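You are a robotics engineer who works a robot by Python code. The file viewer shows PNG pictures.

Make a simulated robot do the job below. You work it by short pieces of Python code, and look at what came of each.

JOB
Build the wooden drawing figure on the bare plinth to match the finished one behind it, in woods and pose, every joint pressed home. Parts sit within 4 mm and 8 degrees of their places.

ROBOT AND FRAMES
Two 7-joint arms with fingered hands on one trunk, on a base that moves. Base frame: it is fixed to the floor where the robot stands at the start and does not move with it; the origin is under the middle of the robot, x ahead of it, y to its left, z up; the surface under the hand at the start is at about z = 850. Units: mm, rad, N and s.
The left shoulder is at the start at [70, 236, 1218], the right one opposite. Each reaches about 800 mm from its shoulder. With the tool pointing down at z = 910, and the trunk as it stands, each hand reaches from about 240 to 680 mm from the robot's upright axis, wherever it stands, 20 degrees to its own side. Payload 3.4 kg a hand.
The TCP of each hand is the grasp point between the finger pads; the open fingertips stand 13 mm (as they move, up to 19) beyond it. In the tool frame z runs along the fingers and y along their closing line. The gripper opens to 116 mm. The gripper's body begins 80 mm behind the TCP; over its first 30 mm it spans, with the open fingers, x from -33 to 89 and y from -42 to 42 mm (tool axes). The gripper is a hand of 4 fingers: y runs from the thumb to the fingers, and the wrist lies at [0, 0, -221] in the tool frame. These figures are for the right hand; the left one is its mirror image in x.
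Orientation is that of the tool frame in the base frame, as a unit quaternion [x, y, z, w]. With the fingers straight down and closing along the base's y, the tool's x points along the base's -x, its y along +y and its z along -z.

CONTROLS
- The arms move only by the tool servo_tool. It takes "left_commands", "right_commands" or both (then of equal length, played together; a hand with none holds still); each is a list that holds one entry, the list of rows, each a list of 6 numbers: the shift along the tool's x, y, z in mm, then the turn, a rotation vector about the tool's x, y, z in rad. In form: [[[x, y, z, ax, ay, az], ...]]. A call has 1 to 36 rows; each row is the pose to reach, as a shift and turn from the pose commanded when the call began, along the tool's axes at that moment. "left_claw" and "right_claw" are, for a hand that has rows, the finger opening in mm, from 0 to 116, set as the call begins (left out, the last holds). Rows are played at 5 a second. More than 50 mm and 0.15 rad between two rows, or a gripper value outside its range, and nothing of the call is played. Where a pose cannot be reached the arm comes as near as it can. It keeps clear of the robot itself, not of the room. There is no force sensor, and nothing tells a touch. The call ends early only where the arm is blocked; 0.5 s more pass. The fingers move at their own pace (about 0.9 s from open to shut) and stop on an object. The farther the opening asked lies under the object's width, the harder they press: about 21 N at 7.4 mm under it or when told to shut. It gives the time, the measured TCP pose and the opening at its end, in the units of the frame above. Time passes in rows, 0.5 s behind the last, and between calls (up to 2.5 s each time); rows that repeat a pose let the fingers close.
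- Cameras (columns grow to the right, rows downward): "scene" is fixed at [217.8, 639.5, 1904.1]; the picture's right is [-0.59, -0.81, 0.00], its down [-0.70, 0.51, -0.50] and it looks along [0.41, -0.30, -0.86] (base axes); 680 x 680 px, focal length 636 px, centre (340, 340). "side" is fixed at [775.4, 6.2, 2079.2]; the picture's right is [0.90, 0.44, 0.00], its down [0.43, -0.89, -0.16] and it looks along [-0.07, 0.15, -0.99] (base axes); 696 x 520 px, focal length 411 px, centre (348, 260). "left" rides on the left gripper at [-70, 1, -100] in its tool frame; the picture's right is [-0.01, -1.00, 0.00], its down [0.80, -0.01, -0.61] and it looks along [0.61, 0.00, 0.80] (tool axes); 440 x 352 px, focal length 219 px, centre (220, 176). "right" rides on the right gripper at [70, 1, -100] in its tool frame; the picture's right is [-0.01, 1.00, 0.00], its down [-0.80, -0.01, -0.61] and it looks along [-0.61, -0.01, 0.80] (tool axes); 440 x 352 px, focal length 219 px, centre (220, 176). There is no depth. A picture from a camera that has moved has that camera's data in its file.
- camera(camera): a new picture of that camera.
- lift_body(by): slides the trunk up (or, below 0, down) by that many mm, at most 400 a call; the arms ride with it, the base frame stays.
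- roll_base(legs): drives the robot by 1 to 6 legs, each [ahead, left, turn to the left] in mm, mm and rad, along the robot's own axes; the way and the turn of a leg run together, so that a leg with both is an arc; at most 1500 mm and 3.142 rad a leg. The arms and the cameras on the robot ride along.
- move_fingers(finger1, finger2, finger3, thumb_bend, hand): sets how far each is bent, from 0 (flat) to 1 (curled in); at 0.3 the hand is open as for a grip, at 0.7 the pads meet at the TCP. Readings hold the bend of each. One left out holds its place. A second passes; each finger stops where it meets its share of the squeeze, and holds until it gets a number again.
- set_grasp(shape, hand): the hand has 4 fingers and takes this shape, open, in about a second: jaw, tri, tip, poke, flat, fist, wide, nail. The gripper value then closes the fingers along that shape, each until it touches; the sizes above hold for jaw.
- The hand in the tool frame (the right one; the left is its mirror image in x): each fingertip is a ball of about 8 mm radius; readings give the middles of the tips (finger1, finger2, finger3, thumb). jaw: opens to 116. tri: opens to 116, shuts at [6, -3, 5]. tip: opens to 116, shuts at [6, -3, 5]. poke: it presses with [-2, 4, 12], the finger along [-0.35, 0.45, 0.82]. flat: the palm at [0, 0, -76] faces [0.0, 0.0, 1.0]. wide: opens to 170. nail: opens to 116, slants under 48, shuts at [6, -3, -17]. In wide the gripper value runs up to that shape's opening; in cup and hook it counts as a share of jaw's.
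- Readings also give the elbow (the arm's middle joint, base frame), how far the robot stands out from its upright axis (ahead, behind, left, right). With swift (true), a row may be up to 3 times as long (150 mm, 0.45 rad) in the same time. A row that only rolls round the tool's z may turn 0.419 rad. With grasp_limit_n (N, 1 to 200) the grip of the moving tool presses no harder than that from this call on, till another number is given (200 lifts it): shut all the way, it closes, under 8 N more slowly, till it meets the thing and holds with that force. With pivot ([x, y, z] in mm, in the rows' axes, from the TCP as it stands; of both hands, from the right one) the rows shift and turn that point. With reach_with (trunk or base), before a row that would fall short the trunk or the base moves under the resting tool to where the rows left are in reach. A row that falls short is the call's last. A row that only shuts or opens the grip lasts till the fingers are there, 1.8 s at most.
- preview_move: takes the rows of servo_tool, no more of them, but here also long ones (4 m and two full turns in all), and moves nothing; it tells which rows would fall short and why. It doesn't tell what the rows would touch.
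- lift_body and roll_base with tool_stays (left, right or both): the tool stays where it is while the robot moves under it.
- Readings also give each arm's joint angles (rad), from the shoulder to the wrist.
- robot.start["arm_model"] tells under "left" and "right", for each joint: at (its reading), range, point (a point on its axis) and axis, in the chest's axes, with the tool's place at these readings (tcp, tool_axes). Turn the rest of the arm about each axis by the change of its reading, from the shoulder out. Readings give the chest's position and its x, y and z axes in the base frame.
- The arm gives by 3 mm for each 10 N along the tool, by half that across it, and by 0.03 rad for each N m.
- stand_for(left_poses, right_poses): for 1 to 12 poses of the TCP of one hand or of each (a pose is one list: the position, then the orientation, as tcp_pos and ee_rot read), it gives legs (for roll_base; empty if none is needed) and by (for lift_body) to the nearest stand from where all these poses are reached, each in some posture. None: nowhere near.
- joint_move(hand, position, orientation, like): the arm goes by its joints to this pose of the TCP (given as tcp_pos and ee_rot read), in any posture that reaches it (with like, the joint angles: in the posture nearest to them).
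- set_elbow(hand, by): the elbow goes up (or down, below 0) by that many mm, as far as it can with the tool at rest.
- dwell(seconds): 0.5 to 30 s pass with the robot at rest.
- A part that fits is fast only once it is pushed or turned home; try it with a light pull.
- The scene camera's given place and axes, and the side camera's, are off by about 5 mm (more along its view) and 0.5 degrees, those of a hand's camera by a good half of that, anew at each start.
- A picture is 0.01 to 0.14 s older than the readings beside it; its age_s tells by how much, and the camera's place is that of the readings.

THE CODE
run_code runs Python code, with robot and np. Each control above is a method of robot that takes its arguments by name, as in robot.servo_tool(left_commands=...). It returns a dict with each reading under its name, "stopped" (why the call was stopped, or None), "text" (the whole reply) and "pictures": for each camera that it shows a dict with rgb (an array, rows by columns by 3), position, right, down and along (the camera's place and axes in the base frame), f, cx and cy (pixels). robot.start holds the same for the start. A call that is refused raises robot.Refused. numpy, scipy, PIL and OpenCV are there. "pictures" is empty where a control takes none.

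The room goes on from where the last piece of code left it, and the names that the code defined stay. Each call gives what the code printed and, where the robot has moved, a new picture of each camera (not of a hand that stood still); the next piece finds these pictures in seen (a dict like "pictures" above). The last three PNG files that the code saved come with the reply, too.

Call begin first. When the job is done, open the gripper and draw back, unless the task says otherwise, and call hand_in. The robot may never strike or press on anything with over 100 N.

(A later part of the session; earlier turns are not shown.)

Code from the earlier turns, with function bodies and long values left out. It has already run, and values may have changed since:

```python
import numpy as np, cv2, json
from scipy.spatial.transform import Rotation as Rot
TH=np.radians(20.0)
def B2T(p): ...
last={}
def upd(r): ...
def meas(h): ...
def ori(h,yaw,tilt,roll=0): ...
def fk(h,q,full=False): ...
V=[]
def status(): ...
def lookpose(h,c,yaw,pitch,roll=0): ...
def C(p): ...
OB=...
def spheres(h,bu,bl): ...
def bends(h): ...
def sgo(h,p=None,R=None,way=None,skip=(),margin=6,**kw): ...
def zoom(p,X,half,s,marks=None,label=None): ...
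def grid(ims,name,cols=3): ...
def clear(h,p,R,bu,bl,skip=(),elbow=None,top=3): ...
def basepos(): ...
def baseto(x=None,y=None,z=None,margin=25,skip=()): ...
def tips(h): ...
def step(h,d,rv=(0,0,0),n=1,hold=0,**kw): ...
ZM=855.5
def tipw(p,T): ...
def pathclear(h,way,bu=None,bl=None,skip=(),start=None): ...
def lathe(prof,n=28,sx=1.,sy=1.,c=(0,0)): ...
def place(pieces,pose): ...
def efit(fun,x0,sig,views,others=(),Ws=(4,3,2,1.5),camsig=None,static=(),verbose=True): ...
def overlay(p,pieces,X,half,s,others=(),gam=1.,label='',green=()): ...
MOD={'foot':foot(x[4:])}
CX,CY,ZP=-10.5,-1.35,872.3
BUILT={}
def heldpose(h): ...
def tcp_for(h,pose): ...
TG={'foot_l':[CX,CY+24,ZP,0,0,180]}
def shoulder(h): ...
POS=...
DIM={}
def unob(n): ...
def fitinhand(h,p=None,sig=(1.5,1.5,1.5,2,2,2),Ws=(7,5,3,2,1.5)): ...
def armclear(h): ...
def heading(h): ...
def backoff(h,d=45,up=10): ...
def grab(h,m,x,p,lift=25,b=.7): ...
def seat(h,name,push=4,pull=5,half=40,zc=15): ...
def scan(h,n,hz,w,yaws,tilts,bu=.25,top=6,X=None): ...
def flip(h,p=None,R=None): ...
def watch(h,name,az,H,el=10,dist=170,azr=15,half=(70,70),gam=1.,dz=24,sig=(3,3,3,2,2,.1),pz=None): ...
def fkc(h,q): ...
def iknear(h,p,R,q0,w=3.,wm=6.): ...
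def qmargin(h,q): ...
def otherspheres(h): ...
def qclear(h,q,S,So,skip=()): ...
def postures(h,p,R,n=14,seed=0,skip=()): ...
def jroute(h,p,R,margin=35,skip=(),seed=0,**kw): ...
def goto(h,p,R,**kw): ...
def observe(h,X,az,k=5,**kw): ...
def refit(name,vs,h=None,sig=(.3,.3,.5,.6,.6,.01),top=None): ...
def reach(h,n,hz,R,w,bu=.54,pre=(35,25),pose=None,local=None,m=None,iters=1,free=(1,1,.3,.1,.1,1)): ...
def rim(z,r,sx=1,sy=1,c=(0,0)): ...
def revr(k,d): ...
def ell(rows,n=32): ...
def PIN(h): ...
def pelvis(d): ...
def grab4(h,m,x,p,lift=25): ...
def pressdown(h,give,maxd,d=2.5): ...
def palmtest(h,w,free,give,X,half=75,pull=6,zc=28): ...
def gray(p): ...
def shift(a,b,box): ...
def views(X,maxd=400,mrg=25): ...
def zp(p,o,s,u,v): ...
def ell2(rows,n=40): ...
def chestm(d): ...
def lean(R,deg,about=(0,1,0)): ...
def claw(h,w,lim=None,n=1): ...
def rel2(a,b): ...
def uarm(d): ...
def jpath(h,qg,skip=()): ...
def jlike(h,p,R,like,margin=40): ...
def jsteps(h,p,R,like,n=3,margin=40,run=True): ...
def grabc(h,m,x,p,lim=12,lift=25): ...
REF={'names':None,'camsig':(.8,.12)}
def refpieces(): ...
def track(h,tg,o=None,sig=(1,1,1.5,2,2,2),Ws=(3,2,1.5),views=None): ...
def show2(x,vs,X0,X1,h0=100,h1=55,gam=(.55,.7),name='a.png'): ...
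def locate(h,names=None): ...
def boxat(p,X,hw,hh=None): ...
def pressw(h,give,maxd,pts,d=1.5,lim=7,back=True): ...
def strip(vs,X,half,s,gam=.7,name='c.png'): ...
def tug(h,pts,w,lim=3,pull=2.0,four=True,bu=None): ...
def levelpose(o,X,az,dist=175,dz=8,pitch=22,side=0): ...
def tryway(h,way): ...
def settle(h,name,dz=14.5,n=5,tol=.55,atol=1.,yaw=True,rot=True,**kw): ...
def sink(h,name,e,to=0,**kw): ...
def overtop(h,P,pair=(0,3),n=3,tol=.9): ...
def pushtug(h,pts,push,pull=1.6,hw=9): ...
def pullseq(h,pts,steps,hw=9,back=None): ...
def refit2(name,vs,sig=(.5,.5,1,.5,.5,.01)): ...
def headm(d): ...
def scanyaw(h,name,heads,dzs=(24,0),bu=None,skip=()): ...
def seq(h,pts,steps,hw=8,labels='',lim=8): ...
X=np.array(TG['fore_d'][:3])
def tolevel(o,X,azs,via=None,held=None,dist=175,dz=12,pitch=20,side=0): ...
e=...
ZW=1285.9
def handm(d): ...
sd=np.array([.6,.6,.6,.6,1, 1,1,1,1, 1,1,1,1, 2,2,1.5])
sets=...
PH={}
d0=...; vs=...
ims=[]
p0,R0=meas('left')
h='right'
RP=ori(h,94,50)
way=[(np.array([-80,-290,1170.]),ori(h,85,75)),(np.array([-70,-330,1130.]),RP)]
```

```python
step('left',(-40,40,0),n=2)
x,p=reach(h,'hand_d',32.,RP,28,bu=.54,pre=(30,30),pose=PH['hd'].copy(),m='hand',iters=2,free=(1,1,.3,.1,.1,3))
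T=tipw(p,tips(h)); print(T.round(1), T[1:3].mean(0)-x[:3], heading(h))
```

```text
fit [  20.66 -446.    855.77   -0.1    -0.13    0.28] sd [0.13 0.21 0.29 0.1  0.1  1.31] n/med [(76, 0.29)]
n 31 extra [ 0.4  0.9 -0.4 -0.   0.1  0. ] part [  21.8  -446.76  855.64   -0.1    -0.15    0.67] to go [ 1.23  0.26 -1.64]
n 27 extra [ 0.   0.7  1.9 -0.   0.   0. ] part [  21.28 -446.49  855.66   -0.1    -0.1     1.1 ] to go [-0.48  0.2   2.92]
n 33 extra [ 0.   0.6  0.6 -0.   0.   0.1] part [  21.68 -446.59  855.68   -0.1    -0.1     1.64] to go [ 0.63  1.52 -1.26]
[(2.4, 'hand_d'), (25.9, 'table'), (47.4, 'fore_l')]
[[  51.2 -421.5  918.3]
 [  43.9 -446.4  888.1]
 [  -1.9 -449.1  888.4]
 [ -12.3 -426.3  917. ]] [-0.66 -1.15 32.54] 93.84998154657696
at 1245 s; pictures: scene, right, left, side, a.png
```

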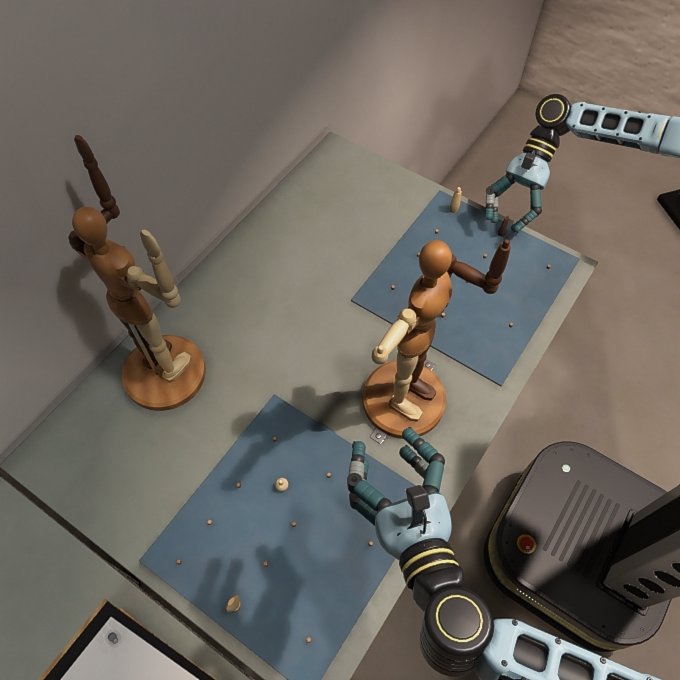

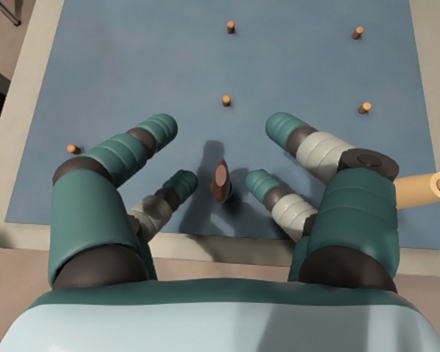

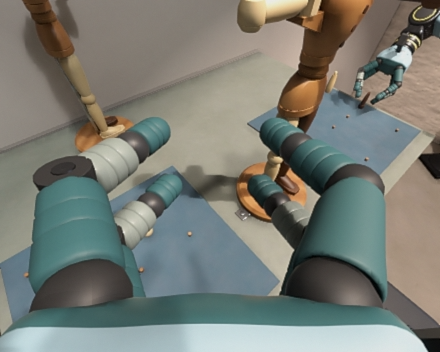

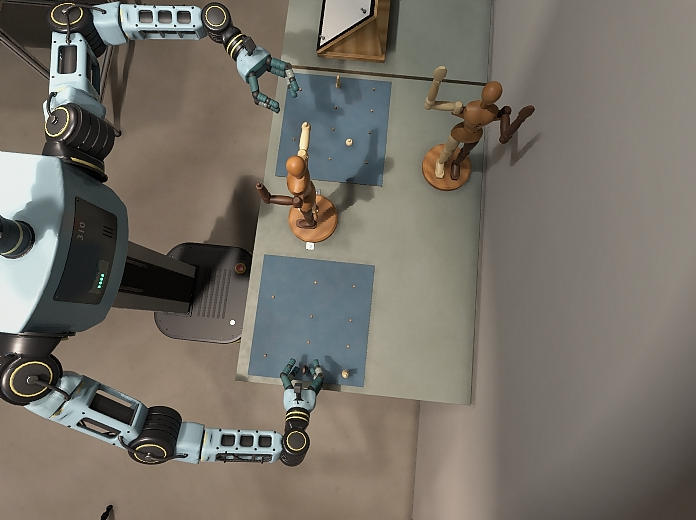

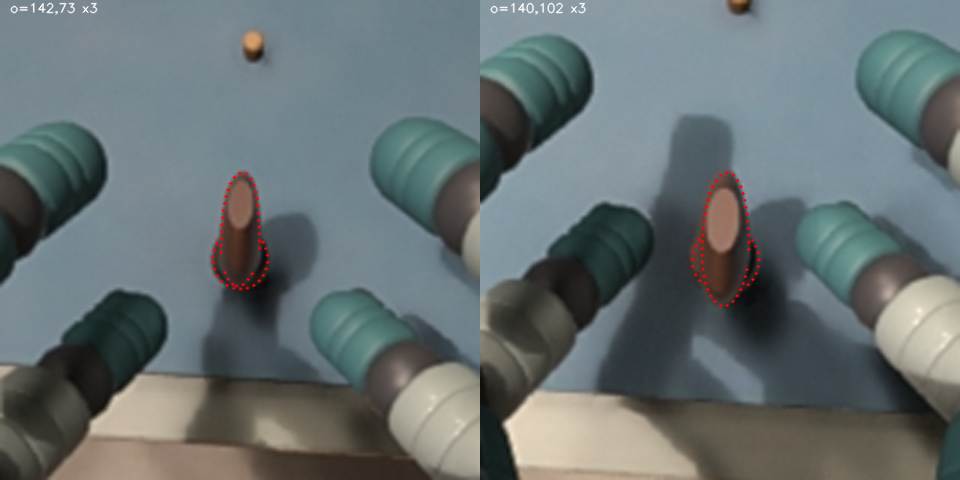

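```python
import inspect
print(x)
r=grab(h,'hand',x,p,lift=25)
p=fitinhand(h)
xx=heldpose(h) if True else None
print(xx, bends(h))
grid([overlay(p,place(MOD['hand'],xx),xx[:3]+[0,0,25],80,3,green=[])],'a.png')
```

```text
[  21.68 -446.59  855.68   -0.1    -0.1     1.64]
closed [-18.4  10.5   5.9 -18.7 -10.6   6.3] [0.54, 0.68, 0.68, 0.54]
lifted [-18.4  10.5   5.9 -18.7 -10.6   6.3]
fit [  21.53 -443.35  881.26    2.37    0.34    0.09] sd [0.71 0.64 1.26 1.24 1.1  1.23] n/med [(34, 0.12)]
in-hand change [-0.58  0.36 -1.15  2.35  0.35 -1.52]
[  21.53 -443.35  881.26    2.37    0.34    0.09] (0.54, 0.68)
at 1248 s; pictures: scene, right, side, a.png
```

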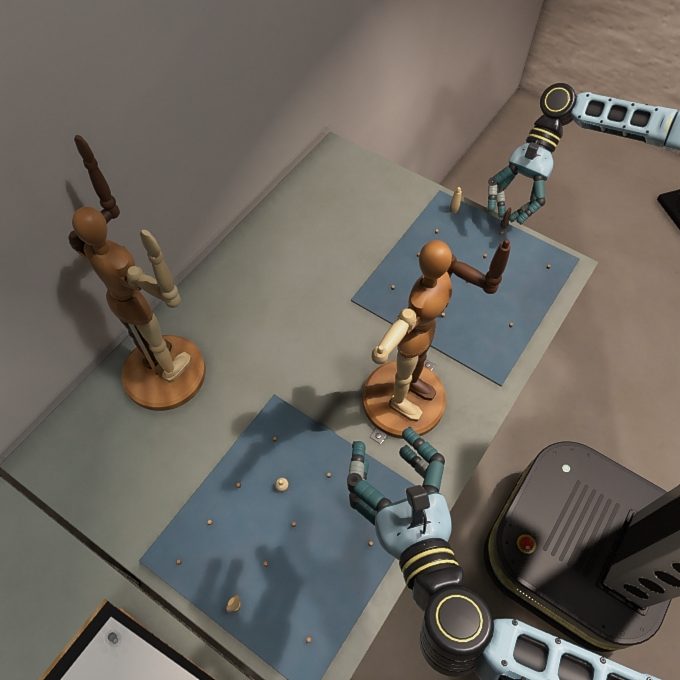

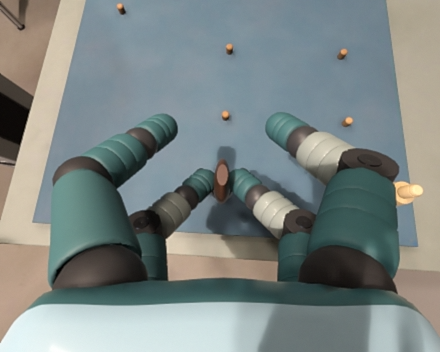

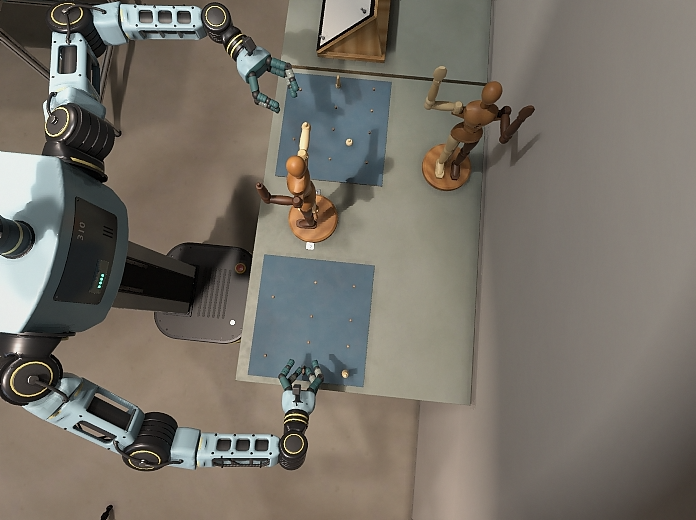

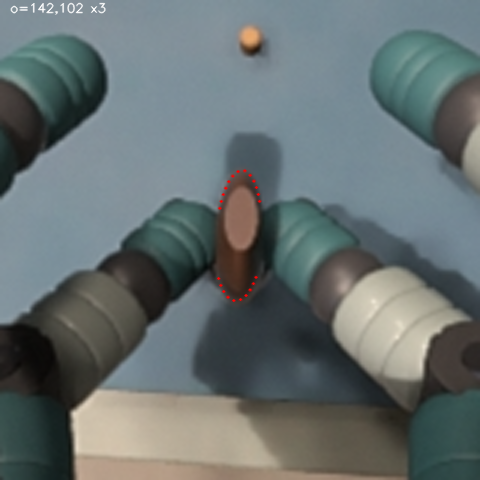

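```python
unob('hand_d'); TG['hand_d']=np.array([CX-.1-66,CY-55.4,ZW,0,0,0]); print(TG['fore_d'],BUILT['fore_d'])
step(h,(0,0,120),n=4)
status()
pT,RT=tcp_for(h,TG['hand_d']); print(pT,RT.round(2))
for dz in(23,0): print(clear(h,pT+[0,0,dz],RT,*bends(h),top=5))
print(shoulder('right'),shoulder('left'), pT-221*RT[:,2])
```

```text
[-76.6, -56.75, 1228.4, 0, 0, np.float64(-12.540562754484029)] ('fore', array([ -76.6 ,  -56.75, 1227.6 ,    0.  ,    0.  ,    0.  ]))
base [-521.57 -227.22] 0.1 chest z 1298.9
left [ -80.62  211.21 1161.6 ] q [1.887, 2.03, -2.007, 1.808, 2.73, -0.874, 0.07] elbow [-537.  263. 1256.] w 47.7
right [  20.37 -436.7  1052.  ] q [0.84, 0.747, -0.649, 1.204, 1.822, -1.566, 0.164] elbow [-273. -636. 1173.] w 47.7
[ -77.48  -48.67 1338.25] [[-0.05  1.   -0.05]
 [ 0.67  0.07  0.74]
 [ 0.74  0.   -0.67]]
[(39.6, 'B_fore_d_peg'), (46.4, 'B_fore_d'), (76.0, 'B_head'), (103.6, 'B_elbow_d'), (118.8, 'B_neck')]
[(17.5, 'B_fore_d_peg'), (23.9, 'B_fore_d'), (58.9, 'B_head'), (80.7, 'B_elbow_d'), (97.8, 'B_uarm_d')]
[-176.61 -673.43 1298.9 ] [-176.61 -201.43 1298.9 ] [ -67.11 -211.92 1486.86]
at 1250 s; pictures: scene, right, side
```

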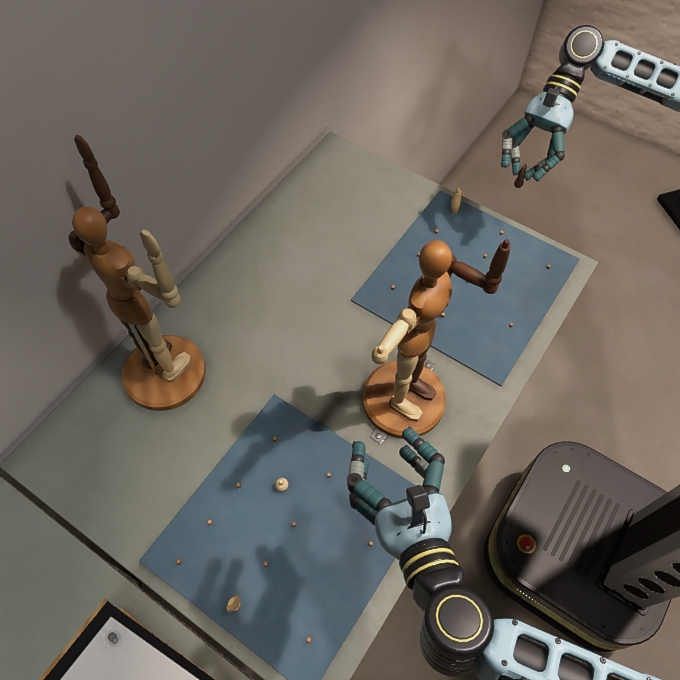

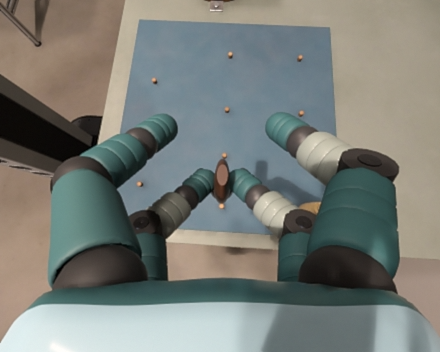

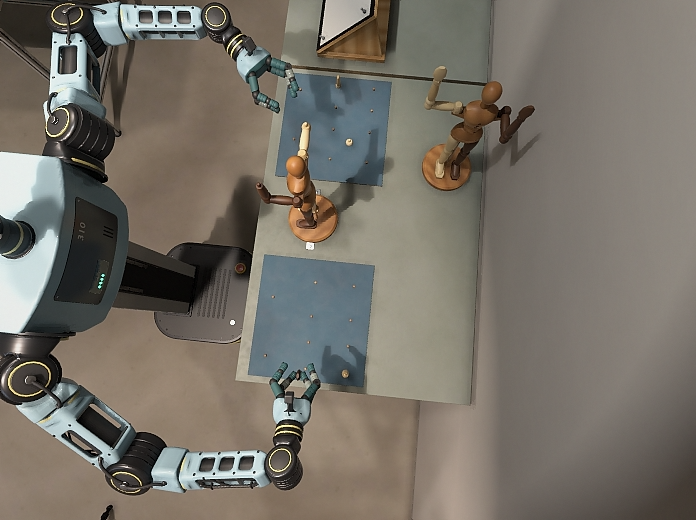

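```python
def shoulder(h):
    b=basepos(); return np.array([b[0]+70,b[1]+(236 if h=='left' else -236),last['chest position'][2]])
baseto(-560,-50,1420)
status()
pT,RT=tcp_for(h,TG['hand_d']+[0,0,23,0,0,0])
way=[(np.array([-60,-200,1380.]),RT),(pT+[0,-50,8],RT),(pT,RT)]
print(pathclear(h,way),tryway(h,way))
for a in postures(h,pT,RT,n=10)[:4]: print(round(a[0],2),a[1].round(2),a[2:] )
```

```text
Traceback (most recent call last):
  File "code217", line 3, in <module>
    baseto(-560,-50,1420)
    ~~~~~~^^^^^^^^^^^^^^^
  File "code27", line 24, in baseto
    if c[0]<margin: raise Short('base move: %s %s'%(h,c))
                    ^^^^^^^^^^^^^^^^^^^^^^^^^^^^^^^^^^^^^
Short: base move: left (-1690.5, 'table')
at 1250 s; pictures: none, as the robot has not moved
```

```python
RT=Rot.from_euler('z',TH).as_matrix()
print(basepos(), robot.start['chest position'])
_c0=np.array(robot.start['chest position'])
def shoulder(h):
    return B2T(last['chest position'])+[70-_c0[0],(236 if h=='left' else -236),1218-_c0[2]]
print(shoulder('right')); status()
print(armclear('left'),armclear('right'))
# names that the helpers depend on
import types
used=set()
def names(co):
    s=set(co.co_names)
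    for c in co.co_consts:
        if isinstance(c,types.CodeType): s|=names(c)
    return s
for k,v in list(globals().items()):
    if isinstance(v,types.FunctionType) and v.__globals__ is globals(): used|=names(v.__code__)
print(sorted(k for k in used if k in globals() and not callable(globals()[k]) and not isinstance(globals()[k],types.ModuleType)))
```

```text
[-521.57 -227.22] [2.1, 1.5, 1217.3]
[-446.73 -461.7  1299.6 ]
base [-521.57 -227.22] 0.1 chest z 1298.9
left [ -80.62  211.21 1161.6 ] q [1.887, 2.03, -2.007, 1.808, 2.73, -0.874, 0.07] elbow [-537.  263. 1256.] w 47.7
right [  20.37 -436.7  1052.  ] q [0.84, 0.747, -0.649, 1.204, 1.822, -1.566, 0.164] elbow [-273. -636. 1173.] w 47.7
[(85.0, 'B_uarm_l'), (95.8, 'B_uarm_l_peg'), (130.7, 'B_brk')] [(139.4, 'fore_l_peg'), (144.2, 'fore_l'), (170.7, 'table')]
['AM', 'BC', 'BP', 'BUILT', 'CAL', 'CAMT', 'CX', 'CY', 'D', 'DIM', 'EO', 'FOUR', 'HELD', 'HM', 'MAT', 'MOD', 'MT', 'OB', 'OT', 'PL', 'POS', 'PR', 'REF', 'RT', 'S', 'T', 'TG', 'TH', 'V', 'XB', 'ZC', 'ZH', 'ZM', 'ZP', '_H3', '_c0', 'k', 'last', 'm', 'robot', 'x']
at 1250 s; pictures: none, as the robot has not moved
```

```python
baseto(-560,-50,1420)
status()
pg,Rg=tcp_for(h,TG['hand_d']+[0,0,23,0,0,0]); print(pg)
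way=[(np.array([-60,-200,1380.]),Rg),(pg+[0,-50,8],Rg),(pg,Rg)]
print(pathclear(h,way),tryway(h,way))
for a in postures(h,pg,Rg,n=10)[:4]: print(round(a[0],2),a[1].round(2))
```

```text
base [-555.52  -48.  ] -0.0 chest z 1419.9
left [-118.92  391.06 1282.7 ] q [1.888, 2.03, -2.007, 1.806, 2.728, -0.876, 0.072] elbow [-576.  444. 1380.] w 47.7
right [ -19.03 -258.69 1173.9 ] q [0.85, 0.756, -0.667, 1.208, 1.834, -1.56, 0.162] elbow [-310. -459. 1296.] w 47.7
[ -77.48  -48.67 1361.25]
[(39.6, 'B_fore_d_peg'), (46.4, 'B_fore_d'), (76.0, 'B_head')] ok
0.7 [ 1.42  0.64 -1.1   1.65  1.97 -1.29  0.93]
0.7 [ 1.41  0.64 -1.09  1.65  1.96 -1.29  0.93]
0.7 [ 1.44  0.65 -1.12  1.65  1.99 -1.27  0.92]
0.69 [ 1.48  0.66 -1.17  1.65  2.02 -1.25  0.91]
at 1254 s; pictures: scene, right, left, side
```

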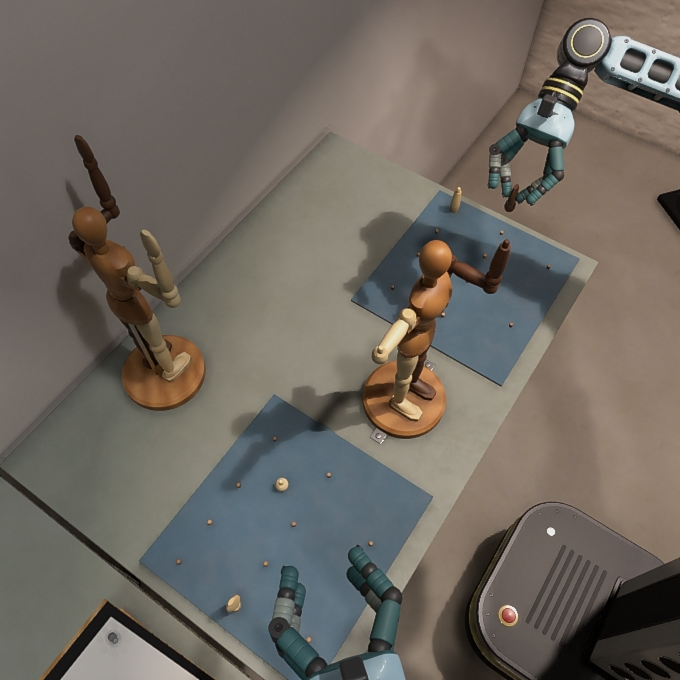

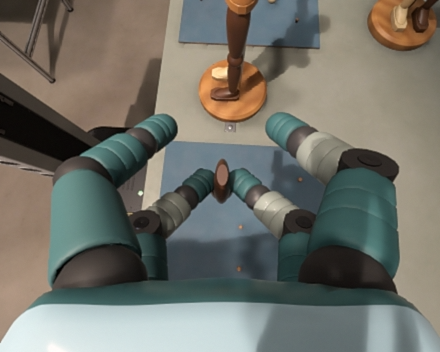

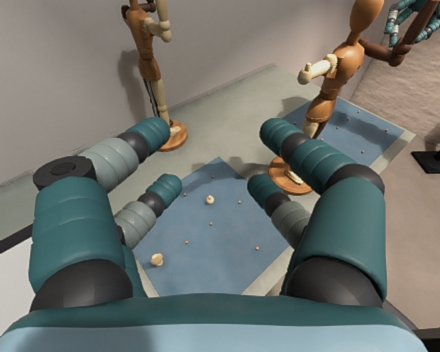

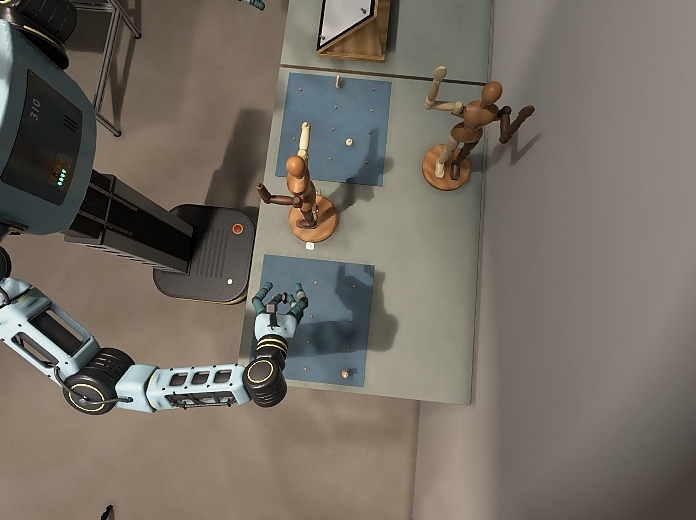

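```python
sgo(h,way=way,margin=15,hold=1)
upd(robot.set_grasp(shape='jaw',hand='left'))
X=np.array([*TG['hand_d'][:2],ZW+5])
pg0=tcp_for(h,TG['hand_d'])
tolevel('left',X,(-15,-25,-35,-45),held=pg0)
status()
REF['names']=['chest','uarm_d','elbow_d','fore_d','neck','head']
x,e,vs=track(h,TG['hand_d'],Ws=(5,3,2,1.5),sig=(1,1,1,1.5,1.5,1.5)); print(e,REF['off'])
show2(x,vs,X,X)
```

```text
-15 [-134.  -43. 1266.] [(63.0, 'B_fore_d'), (66.5, 'B_elbow_d'), (70.3, 'B_head')] 52 left hand would fall short: row 4, 5, 6, 7, 8, 9 (row 4: joint 3, 4, 5 at its end (1 is at the shoulder); short by 25.0 mm and 0.035 rad; another posture of the
-25 [-130.  -33. 1266.] [(58.2, 'B_head'), (60.5, 'B_chest_a'), (63.0, 'B_fore_d')] 53 left hand would fall short: row 4, 5, 6, 7, 8 (row 4: joint 3, 5 at its end (1 is at the shoulder); short by 42.0 mm and 0.07 rad; another posture of the arm re
-35 [-125.  -24. 1266.] [(45.6, 'B_head'), (49.7, 'B_chest_a'), (57.2, 'B_chest_b')] 57 left hand would fall short: row 4, 5, 6, 7, 8 (row 4: joint 3, 5 at its end (1 is at the shoulder); short by 32.0 mm and 0.035 rad; another posture of the arm r
-45 [-119.  -16. 1266.] [(32.5, 'B_head'), (39.4, 'B_chest_a'), (44.8, 'B_neck')] 61 left hand would fall short: row 4, 5, 6, 7, 8 (row 4: joint 3, 5 at its end (1 is at the shoulder); short by 27.0 mm and 0.052 rad; another posture of the arm r
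Traceback (most recent call last):
  File "code221", line 5, in <module>
    tolevel('left',X,(-15,-25,-35,-45),held=pg0)
    ~~~~~~~^^^^^^^^^^^^^^^^^^^^^^^^^^^^^^^^^^^^^
  File "code205", line 13, in tolevel
    sgo(o,way=res[0],margin=10,hold=1)
              ~~~^^^
IndexError: list index out of range
at 1259 s; pictures: scene, right, left, side
```

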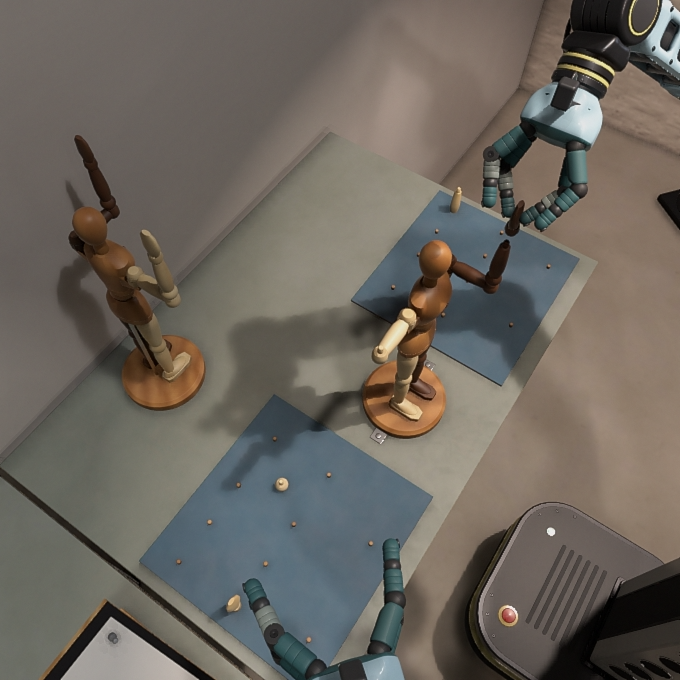

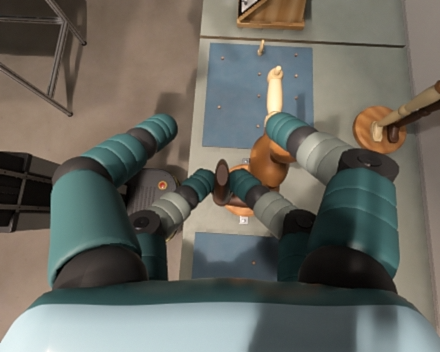

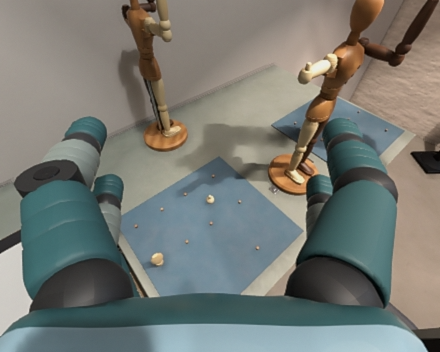

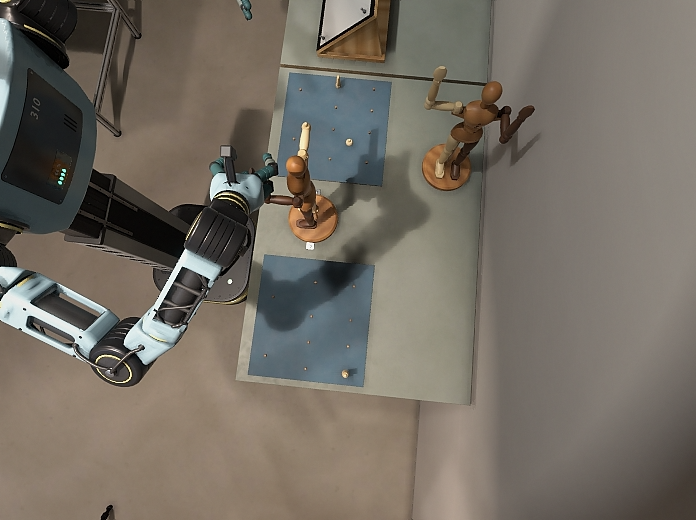

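```python
status()
for az in(-15,-25,-35,-45):
    pO,RO=levelpose('left',X,az,dz=12,pitch=20)
    ps=postures('left',pO,RO,n=12); print(az,np.linalg.norm(pO-221*RO[:,2]-shoulder('left')).round(),[(round(a[0],2),a[1].round(2).tolist()) for a in ps[:1]+ps[-1:]])
p0,R0=meas('left')
for a in postures('left',p0,R0,n=14): print(round(a[0],2),a[1].round(2))
print([j['range'] for j in robot.start['arm_model']['left']['joints']] if 'joints' in robot.start['arm_model']['left'] else robot.start['arm_model']['left'].keys())
```

```text
base [-555.52  -48.  ] -0.0 chest z 1420.9
left [-118.86  390.93 1282.8 ] q [1.887, 2.03, -2.004, 1.81, 2.728, -0.874, 0.073] elbow [-574.  443. 1378.] w 115.6
right [ -77.19  -48.63 1361.7 ] q [1.189, 0.503, -0.766, 1.662, 1.74, -1.497, 0.99] elbow [-247. -399. 1345.] w 47.7
-15 320.0 [(np.float64(0.58), [0.05, 0.47, -1.08, 2.18, 1.61, 0.89, -0.02]), (np.float64(-0.0), [1.07, 0.5, -2.0, 2.18, -1.05, -1.67, -2.93])]
-25 306.0 [(np.float64(0.53), [0.13, 0.66, -1.08, 2.23, 1.66, 0.77, 0.16]), (np.float64(0.11), [0.98, 0.72, -1.9, 2.23, -1.19, -1.35, -2.82])]
-35 305.0 [(np.float64(0.52), [0.22, 0.82, -1.07, 2.24, 1.6, 0.63, 0.44]), (np.float64(0.31), [0.7, 0.91, -1.57, 2.24, -1.39, -0.93, -2.66])]
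-45 316.0 [(np.float64(0.57), [0.36, 0.95, -1.12, 2.19, 1.39, 0.54, 0.86]), (np.float64(0.51), [-0.32, 0.29, -0.33, 2.19, 2.02, -0.34, -0.19])]
0.53 [-0.31  0.71  0.85  1.8   1.94 -1.32  0.54]
0.49 [-0.27  0.68  0.85  1.8   1.9  -1.36  0.56]
0.49 [-0.27  0.68  0.85  1.8   1.9  -1.36  0.56]
0.46 [ 0.48  2.02 -1.12  1.8   0.51  0.9   2.54]
0.42 [ 0.21  2.09 -0.98  1.8  -2.43 -0.98 -0.74]
0.42 [ 0.09  2.14 -0.94  1.8   0.8   1.02  2.34]
0.38 [ 0.01  2.17 -0.91  1.8   0.86  1.06  2.31]
0.38 [ 0.    2.17 -0.91  1.8  -2.27 -1.07 -0.84]
0.37 [-0.01  2.18 -0.9   1.8   0.88  1.07  2.3 ]
0.28 [-0.19  0.63  0.86  1.8  -1.32  1.44 -2.56]
0.28 [ 2.28  2.13 -2.2   1.8   2.43 -0.98  0.28]
0.27 [ 2.31  2.14 -2.21  1.8   2.41 -0.99  0.29]
0.09 [ 2.35  2.16 -2.23  1.8  -0.77  1.01 -2.82]
dict_keys(['at', 'range', 'point', 'axis', 'slides', 'tcp', 'tool_axes'])
at 1259 s; pictures: none, as the robot has not moved
```

```python
pO,RO=levelpose('left',X,-25,dz=12,pitch=20)
pm=pO+np.array([0,190,0.])+[-30,0,0]
ps=postures('left',pm,RO,n=14)
for a in ps: print(round(a[0],2),a[1].round(2))
like=[a[1] for a in ps if a[1][4]>0][0]
print(jsteps('left',pm,RO,like,n=3,run=False))
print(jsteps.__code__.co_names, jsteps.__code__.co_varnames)
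```

```text
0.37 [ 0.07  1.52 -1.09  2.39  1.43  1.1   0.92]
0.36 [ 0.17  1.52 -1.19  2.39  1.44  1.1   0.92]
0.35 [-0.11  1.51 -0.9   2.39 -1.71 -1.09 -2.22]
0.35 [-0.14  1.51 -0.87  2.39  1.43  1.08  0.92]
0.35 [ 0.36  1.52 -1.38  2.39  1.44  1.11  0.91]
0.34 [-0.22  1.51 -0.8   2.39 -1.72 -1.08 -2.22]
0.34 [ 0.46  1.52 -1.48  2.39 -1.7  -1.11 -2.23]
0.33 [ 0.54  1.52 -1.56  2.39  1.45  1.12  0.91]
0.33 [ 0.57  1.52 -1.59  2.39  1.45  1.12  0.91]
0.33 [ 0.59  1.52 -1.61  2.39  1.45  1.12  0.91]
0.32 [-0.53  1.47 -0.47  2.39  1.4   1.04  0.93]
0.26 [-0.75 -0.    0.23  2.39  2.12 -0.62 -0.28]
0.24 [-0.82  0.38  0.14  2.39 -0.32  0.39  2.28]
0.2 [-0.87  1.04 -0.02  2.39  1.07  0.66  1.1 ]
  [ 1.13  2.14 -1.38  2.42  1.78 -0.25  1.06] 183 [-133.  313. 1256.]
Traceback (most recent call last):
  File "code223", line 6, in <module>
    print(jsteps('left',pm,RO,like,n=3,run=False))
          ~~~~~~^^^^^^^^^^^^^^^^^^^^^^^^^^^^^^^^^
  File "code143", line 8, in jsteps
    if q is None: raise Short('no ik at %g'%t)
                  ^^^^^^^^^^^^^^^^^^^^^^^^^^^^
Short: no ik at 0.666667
at 1259 s; pictures: none, as the robot has not moved
```

```python
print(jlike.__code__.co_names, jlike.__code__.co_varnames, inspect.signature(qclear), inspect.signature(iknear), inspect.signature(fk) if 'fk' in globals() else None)
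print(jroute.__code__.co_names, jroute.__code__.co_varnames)
for az,back in((-25,25),(-35,25),(-45,25)):
    pO,RO=levelpose('left',X,az,dz=12,pitch=20); hd=RO[:,2]*[1,1,0]; pm=pO-hd*back
    ps=postures('left',pm,RO,n=10); print(az,pm.round(),[(round(a[0],2),a[1].round(2).tolist()) for a in ps[:2]])
print([k for k in last if 'joint' in k])
```

```text
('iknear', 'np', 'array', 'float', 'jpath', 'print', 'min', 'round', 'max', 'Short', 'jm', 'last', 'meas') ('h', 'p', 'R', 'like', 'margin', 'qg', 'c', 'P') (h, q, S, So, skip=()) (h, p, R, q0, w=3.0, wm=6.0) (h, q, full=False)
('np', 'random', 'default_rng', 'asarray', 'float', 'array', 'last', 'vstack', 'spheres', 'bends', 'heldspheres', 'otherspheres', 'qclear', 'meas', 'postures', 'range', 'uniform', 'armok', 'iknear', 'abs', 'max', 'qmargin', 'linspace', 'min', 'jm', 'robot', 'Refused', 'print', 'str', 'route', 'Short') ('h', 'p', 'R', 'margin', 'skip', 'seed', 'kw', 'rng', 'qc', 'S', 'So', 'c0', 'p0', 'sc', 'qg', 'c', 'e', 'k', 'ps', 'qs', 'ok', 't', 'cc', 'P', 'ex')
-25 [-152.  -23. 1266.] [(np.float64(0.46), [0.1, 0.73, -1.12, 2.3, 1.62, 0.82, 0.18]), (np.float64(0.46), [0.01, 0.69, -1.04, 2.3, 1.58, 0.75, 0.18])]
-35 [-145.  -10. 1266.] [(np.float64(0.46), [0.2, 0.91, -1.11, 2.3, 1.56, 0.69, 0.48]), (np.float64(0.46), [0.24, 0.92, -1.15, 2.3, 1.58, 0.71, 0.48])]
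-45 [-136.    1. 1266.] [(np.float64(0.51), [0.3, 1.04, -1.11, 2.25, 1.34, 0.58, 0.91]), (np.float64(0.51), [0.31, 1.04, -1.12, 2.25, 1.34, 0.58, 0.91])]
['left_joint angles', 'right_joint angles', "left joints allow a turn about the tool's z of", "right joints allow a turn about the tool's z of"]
at 1259 s; pictures: none, as the robot has not moved
```

```python
o='left'
pO,RO=levelpose(o,X,-25,dz=12,pitch=20); hd=RO[:,2]*[1,1,0]; pm=pO-hd*25+[0,30,0]
qg=iknear(o,pm,RO,np.array([0.1,0.73,-1.12,2.3,1.62,0.82,0.18])); print(qg)
qc=np.array(last['left_joint angles'])
Sx=spheres(o,*bends(o)); So=otherspheres(o)
for t in np.linspace(0,1,11):
    q=qc+(qg-qc)*t; f=fk(o,q); print(round(t,1),np.round(f[0]),np.round(f[1][:,2],2),qclear(o,q,Sx,So))
```

```text
[ 0.07  0.85 -1.07  2.34  1.6   0.82  0.28]
0.0 [-121.  390. 1285.] [ 0.74 -0.62 -0.25] (np.float64(236.06550552646718), array([-121.13,  389.82, 1284.92]), array([-576.71,  444.53, 1379.03]))
0.1 [ -96.  367. 1253.] [ 0.72 -0.57 -0.4 ] (np.float64(211.0911828276827), array([ -96.36,  367.49, 1252.66]), array([-551.68,  454.64, 1402.58]))
0.2 [ -76.  334. 1221.] [ 0.69 -0.53 -0.49] (np.float64(166.73758548609354), array([ -75.93,  333.77, 1220.56]), array([-521.33,  460.79, 1415.52]))
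0.3 [ -62.  288. 1191.] [ 0.67 -0.52 -0.52] (np.float64(125.27088084956898), array([ -62.23,  287.51, 1190.56]), array([-489.21,  462.97, 1416.86]))
0.4 [ -58.  230. 1166.] [ 0.67 -0.55 -0.5 ] (np.float64(96.24578198049366), array([ -57.86,  230.1 , 1165.87]), array([-458.98,  461.22, 1406.69]))
0.5 [ -64.  166. 1151.] [ 0.67 -0.6  -0.44] (np.float64(48.68860949515005), array([ -64.1 ,  165.96, 1150.78]), array([-434.04,  455.65, 1386.22]))
0.6 [ -80.  102. 1149.] [ 0.68 -0.66 -0.33] (np.float64(3.4570567667105365), array([ -79.66,  102.1 , 1149.44]), array([-417.3 ,  446.41, 1357.56]))
0.7 [-101.   47. 1164.] [ 0.7  -0.69 -0.18] (np.float64(22.9796386133834), array([-100.65,   47.04, 1163.9 ]), array([-410.83,  433.71, 1323.59]))
0.8 [-122.    9. 1192.] [ 0.74 -0.68 -0.01] (np.float64(37.870221283175994), array([-121.87,    9.18, 1192.44]), array([-415.8 ,  417.8 , 1287.63]))
0.9 [-139.   -5. 1229.] [ 0.8  -0.58  0.16] (np.float64(55.79007565096411), array([-139.2 ,   -5.05, 1229.23]), array([-432.32,  398.97, 1253.17]))
1.0 [-152.    7. 1266.] [ 0.87 -0.4   0.3 ] (np.float64(75.69950260178275), array([-151.86,    7.24, 1265.79]), array([-459.49,  377.53, 1223.57]))
at 1259 s; pictures: none, as the robot has not moved
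```

```python
for yy,az in((380,20),(300,10),(300,-10),(250,0),(250,-25)):
    pw,Rw=lookpose(o,np.array([-200.,yy,1310]),az,20)
    qw=iknear(o,pw,Rw,qg)
    if qw is None: print(yy,az,None); continue
    L=[qclear(o,qc+(qw-qc)*t,Sx,So) for t in np.linspace(0,1,15)]
    print(yy,az,pw.round(),qw.round(2),round(qmargin(o,qw),2) if qmargin.__code__.co_argcount==2 else '',round(min(l[0] for l in L)),round(min(l[1][2] for l in L)))
```

```text
380 20 [ -90.  419. 1273.] [-0.62  0.59  0.33  2.13  1.6   0.49  0.57] 0.54 15 1272
300 10 [ -85.  319. 1273.] [-0.03  1.51 -0.79  2.24  1.96  1.33  0.71] 0.52 125 1235
300 -10 [ -86.  279. 1273.] [ 0.17  1.6  -1.01  2.2   1.68  1.14  1.04] 0.57 107 1221
250 0 [ -84.  249. 1273.] [ 0.03  1.4  -0.84  2.28  1.85  1.19  0.65] 0.48 60 1224
250 -25 [ -95.  200. 1273.] [ 0.16  1.52 -0.96  2.22  1.46  0.97  1.14] 0.55 68 1212
at 1259 s; pictures: none, as the robot has not moved
```

```python
pw,Rw=lookpose(o,np.array([-200.,300,1310]),-10,20)
jlike(o,pw,Rw,np.array([0.17,1.6,-1.01,2.2,1.68,1.14,1.04]),margin=60)
status()
via=[(np.array([-140.,200,1270]),levelpose(o,X,-35,dz=12,pitch=20)[1])]
tolevel('left',X,(-25,-35,-15,-45),held=pg0,via=via)
status()
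REF['names']=['chest','uarm_d','elbow_d','fore_d','neck','head']
x,e,vs=track(h,TG['hand_d'],Ws=(5,3,2,1.5),sig=(1,1,1,1.5,1.5,1.5)); print(e,REF['off'])
show2(x,vs,X,X)
```

```text
goal [ 0.17  1.6  -1.01  2.2   1.68  1.14  1.04] clear 106.9 box [-121.  279. 1220.] [ -37.  426. 1285.]
Traceback (most recent call last):
  File "code227", line 2, in <module>
    jlike(o,pw,Rw,np.array([0.17,1.6,-1.01,2.2,1.68,1.14,1.04]),margin=60)
    ~~~~~^^^^^^^^^^^^^^^^^^^^^^^^^^^^^^^^^^^^^^^^^^^^^^^^^^^^^^^^^^^^^^^^^
  File "code141", line 9, in jlike
    jm(h,p,R,like=qg); print('->',last[h+'_joint angles'],meas(h)[0])
    ~~^^^^^^^^^^^^^^^
  File "code8", line 6, in jm
    return upd(robot.joint_move(**a))
               ~~~~~~~~~~~~~~~~^^^^^
Refused: it found no way there; nothing moved
at 1259 s; pictures: scene, side
```

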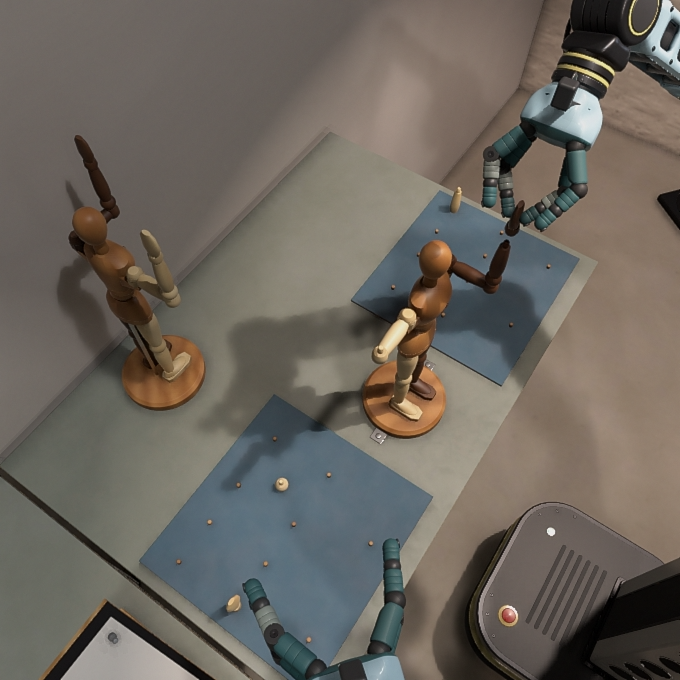

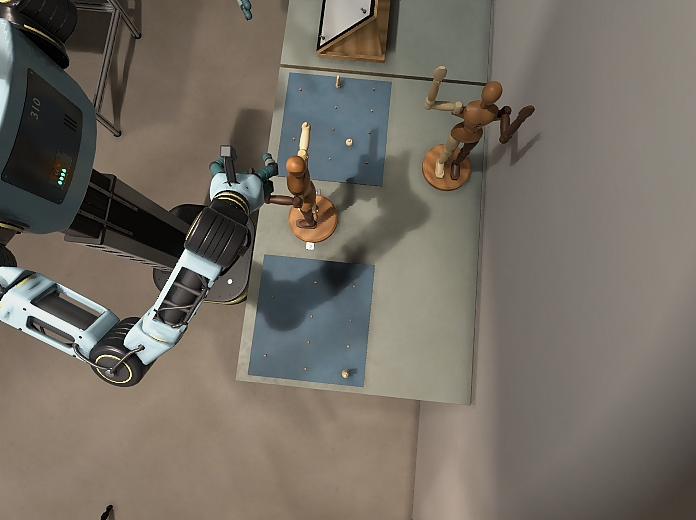

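```python
qw=np.array([0.17,1.6,-1.01,2.2,1.68,1.14,1.04]); qm=(qc+qw)/2
f=fk(o,qm); print(f[0])
jlike(o,f[0],f[1],qm,margin=60)
jlike(o,pw,Rw,qw,margin=60)
status()
via=[(np.array([-140.,200,1270]),levelpose(o,X,-35,dz=12,pitch=20)[1])]
tolevel('left',X,(-25,-35,-15,-45),held=pg0,via=via)
status()
REF['names']=['chest','uarm_d','elbow_d','fore_d','neck','head']
x,e,vs=track(h,TG['hand_d'],Ws=(5,3,2,1.5),sig=(1,1,1,1.5,1.5,1.5)); print(e,REF['off'])
show2(x,vs,X,X)
```

```text
[ -45.5   407.08 1221.28]
goal [ 0.84  1.82 -1.35  2.    2.08  0.17  0.71] clear 161.4 box [-121.  390. 1221.] [ -45.  435. 1285.]
-> [0.901, 1.82, -1.415, 2.009, 2.089, 0.173, 0.688] [ -45.84  407.66 1221.9 ]
goal [ 0.16  1.59 -1.02  2.18  1.67  1.14  1.04] clear 106.4 box [ -86.  279. 1223.] [ -39.  407. 1273.]
Traceback (most recent call last):
  File "code228", line 4, in <module>
    jlike(o,pw,Rw,qw,margin=60)
    ~~~~~^^^^^^^^^^^^^^^^^^^^^^
  File "code141", line 9, in jlike
    jm(h,p,R,like=qg); print('->',last[h+'_joint angles'],meas(h)[0])
    ~~^^^^^^^^^^^^^^^
  File "code8", line 6, in jm
    return upd(robot.joint_move(**a))
               ~~~~~~~~~~~~~~~~^^^^^
Refused: it found no way there; nothing moved
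at 1261 s; pictures: scene, left, side
```

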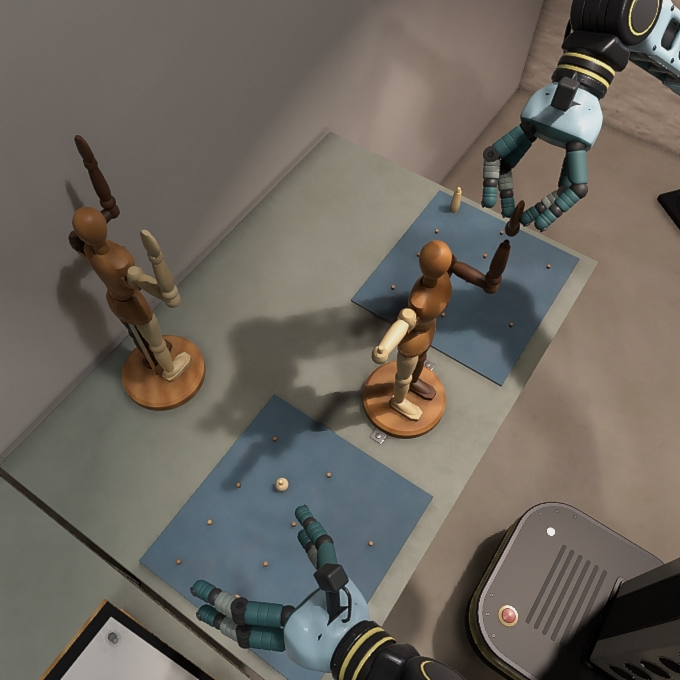

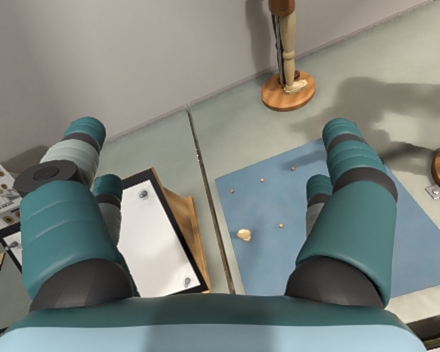

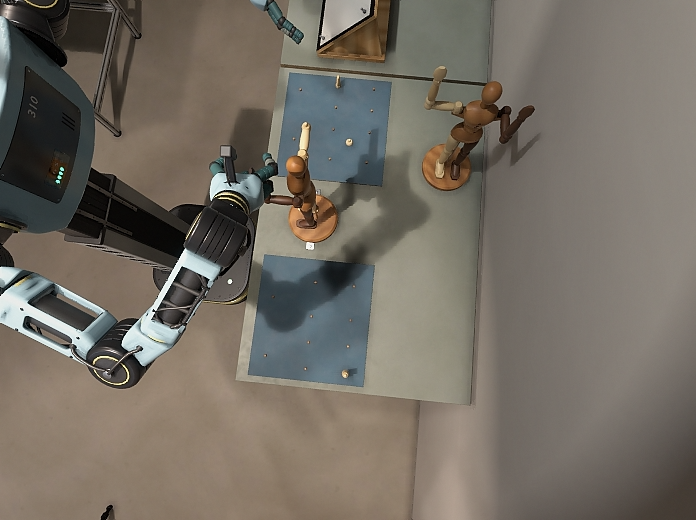

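```python
status()
for azv,pv in((-35,(-140.,200,1270)),(-45,(-140.,200,1250)),(-30,(-110.,230,1240))):
  for az,pitch in((-25,20),(-35,20),(-45,20),(-35,28)):
    via=[(np.array(pv),levelpose(o,X,azv,dz=12,pitch=25)[1])]
    pO,RO=levelpose(o,X,az,dz=12 if pitch==20 else 25,pitch=pitch); hd=RO[:,2]*[1,1,0]
    way=via+[(pO-hd*30+[0,20,0],RO),(pO,RO)]
    print(azv,az,pitch,pathclear(o,way)[:2],tryway(o,way)[:140])
```

```text
base [-555.52  -48.  ] -0.0 chest z 1425.8
left [ -45.84  407.66 1221.9 ] q [0.901, 1.82, -1.415, 2.009, 2.089, 0.173, 0.688] elbow [-515.  460. 1457.] w 115.7
right [ -77.25  -48.5  1361.6 ] q [1.182, 0.513, -0.78, 1.669, 1.742, -1.482, 0.983] elbow [-249. -402. 1349.] w 47.7
-35 -25 20 [(58.2, 'B_head'), (60.5, 'B_chest_a')] ok
-35 -35 20 [(45.6, 'B_head'), (49.7, 'B_chest_a')] ok
-35 -45 20 [(32.5, 'B_head'), (39.4, 'B_chest_a')] ok
-35 -35 28 [(53.7, 'B_chest_a'), (54.7, 'B_head')] ok
-45 -25 20 [(58.2, 'B_head'), (60.5, 'B_chest_a')] ok
-45 -35 20 [(45.6, 'B_head'), (49.7, 'B_chest_a')] ok
-45 -45 20 [(32.5, 'B_head'), (39.4, 'B_chest_a')] ok
-45 -35 28 [(53.7, 'B_chest_a'), (54.7, 'B_head')] ok
-30 -25 20 [(58.2, 'B_head'), (60.5, 'B_chest_a')] ok
-30 -35 20 [(45.6, 'B_head'), (49.7, 'B_chest_a')] ok
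-30 -45 20 [(32.5, 'B_head'), (39.4, 'B_chest_a')] ok
-30 -35 28 [(53.7, 'B_chest_a'), (54.7, 'B_head')] ok
at 1261 s; pictures: scene, side
```

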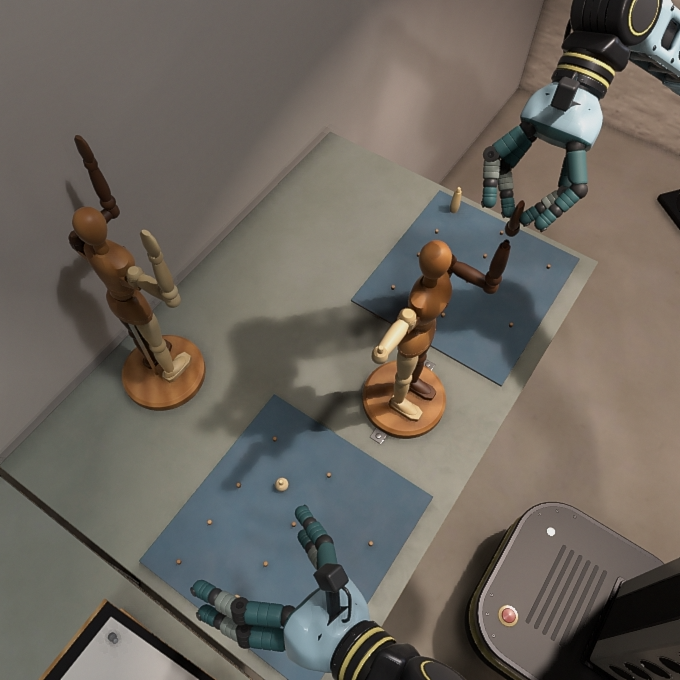

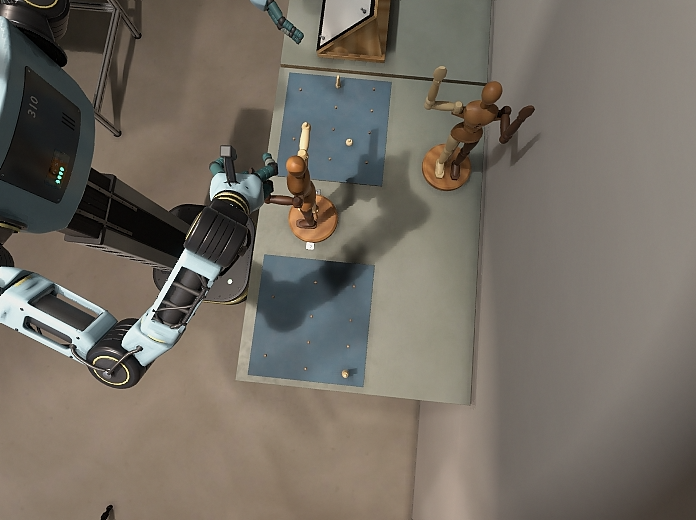

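```python
via=[(np.array((-140.,200,1270)),levelpose(o,X,-35,dz=12,pitch=25)[1])]
pO,RO=levelpose(o,X,-25,dz=12,pitch=20); hd=RO[:,2]*[1,1,0]
sgo(o,way=via+[(pO-hd*30+[0,20,0],RO),(pO,RO)],margin=20,hold=1)
status()
REF['names']=['chest','uarm_d','elbow_d','fore_d','neck','head']
x,e,vs=track(h,TG['hand_d'],Ws=(5,3,2,1.5),sig=(1,1,1,1.5,1.5,1.5)); print(e,REF['off'])
show2(x,vs,X,X)
```

```text
base [-555.52  -48.  ] -0.0 chest z 1426.3
left [-131.92  -32.65 1265.1 ] q [0.805, 0.75, -1.754, 2.234, 1.873, 1.248, 0.279] elbow [-331.  353. 1271.] w 115.7
right [ -76.62  -48.84 1361.8 ] q [1.18, 0.515, -0.778, 1.672, 1.742, -1.48, 0.983] elbow [-249. -399. 1351.] w 47.7
[-0.46 -3.36 25.43 -1.91  0.03  0.46] [-0.43 -2.56  1.34]
at 1266 s; pictures: scene, left, side, a.png
```

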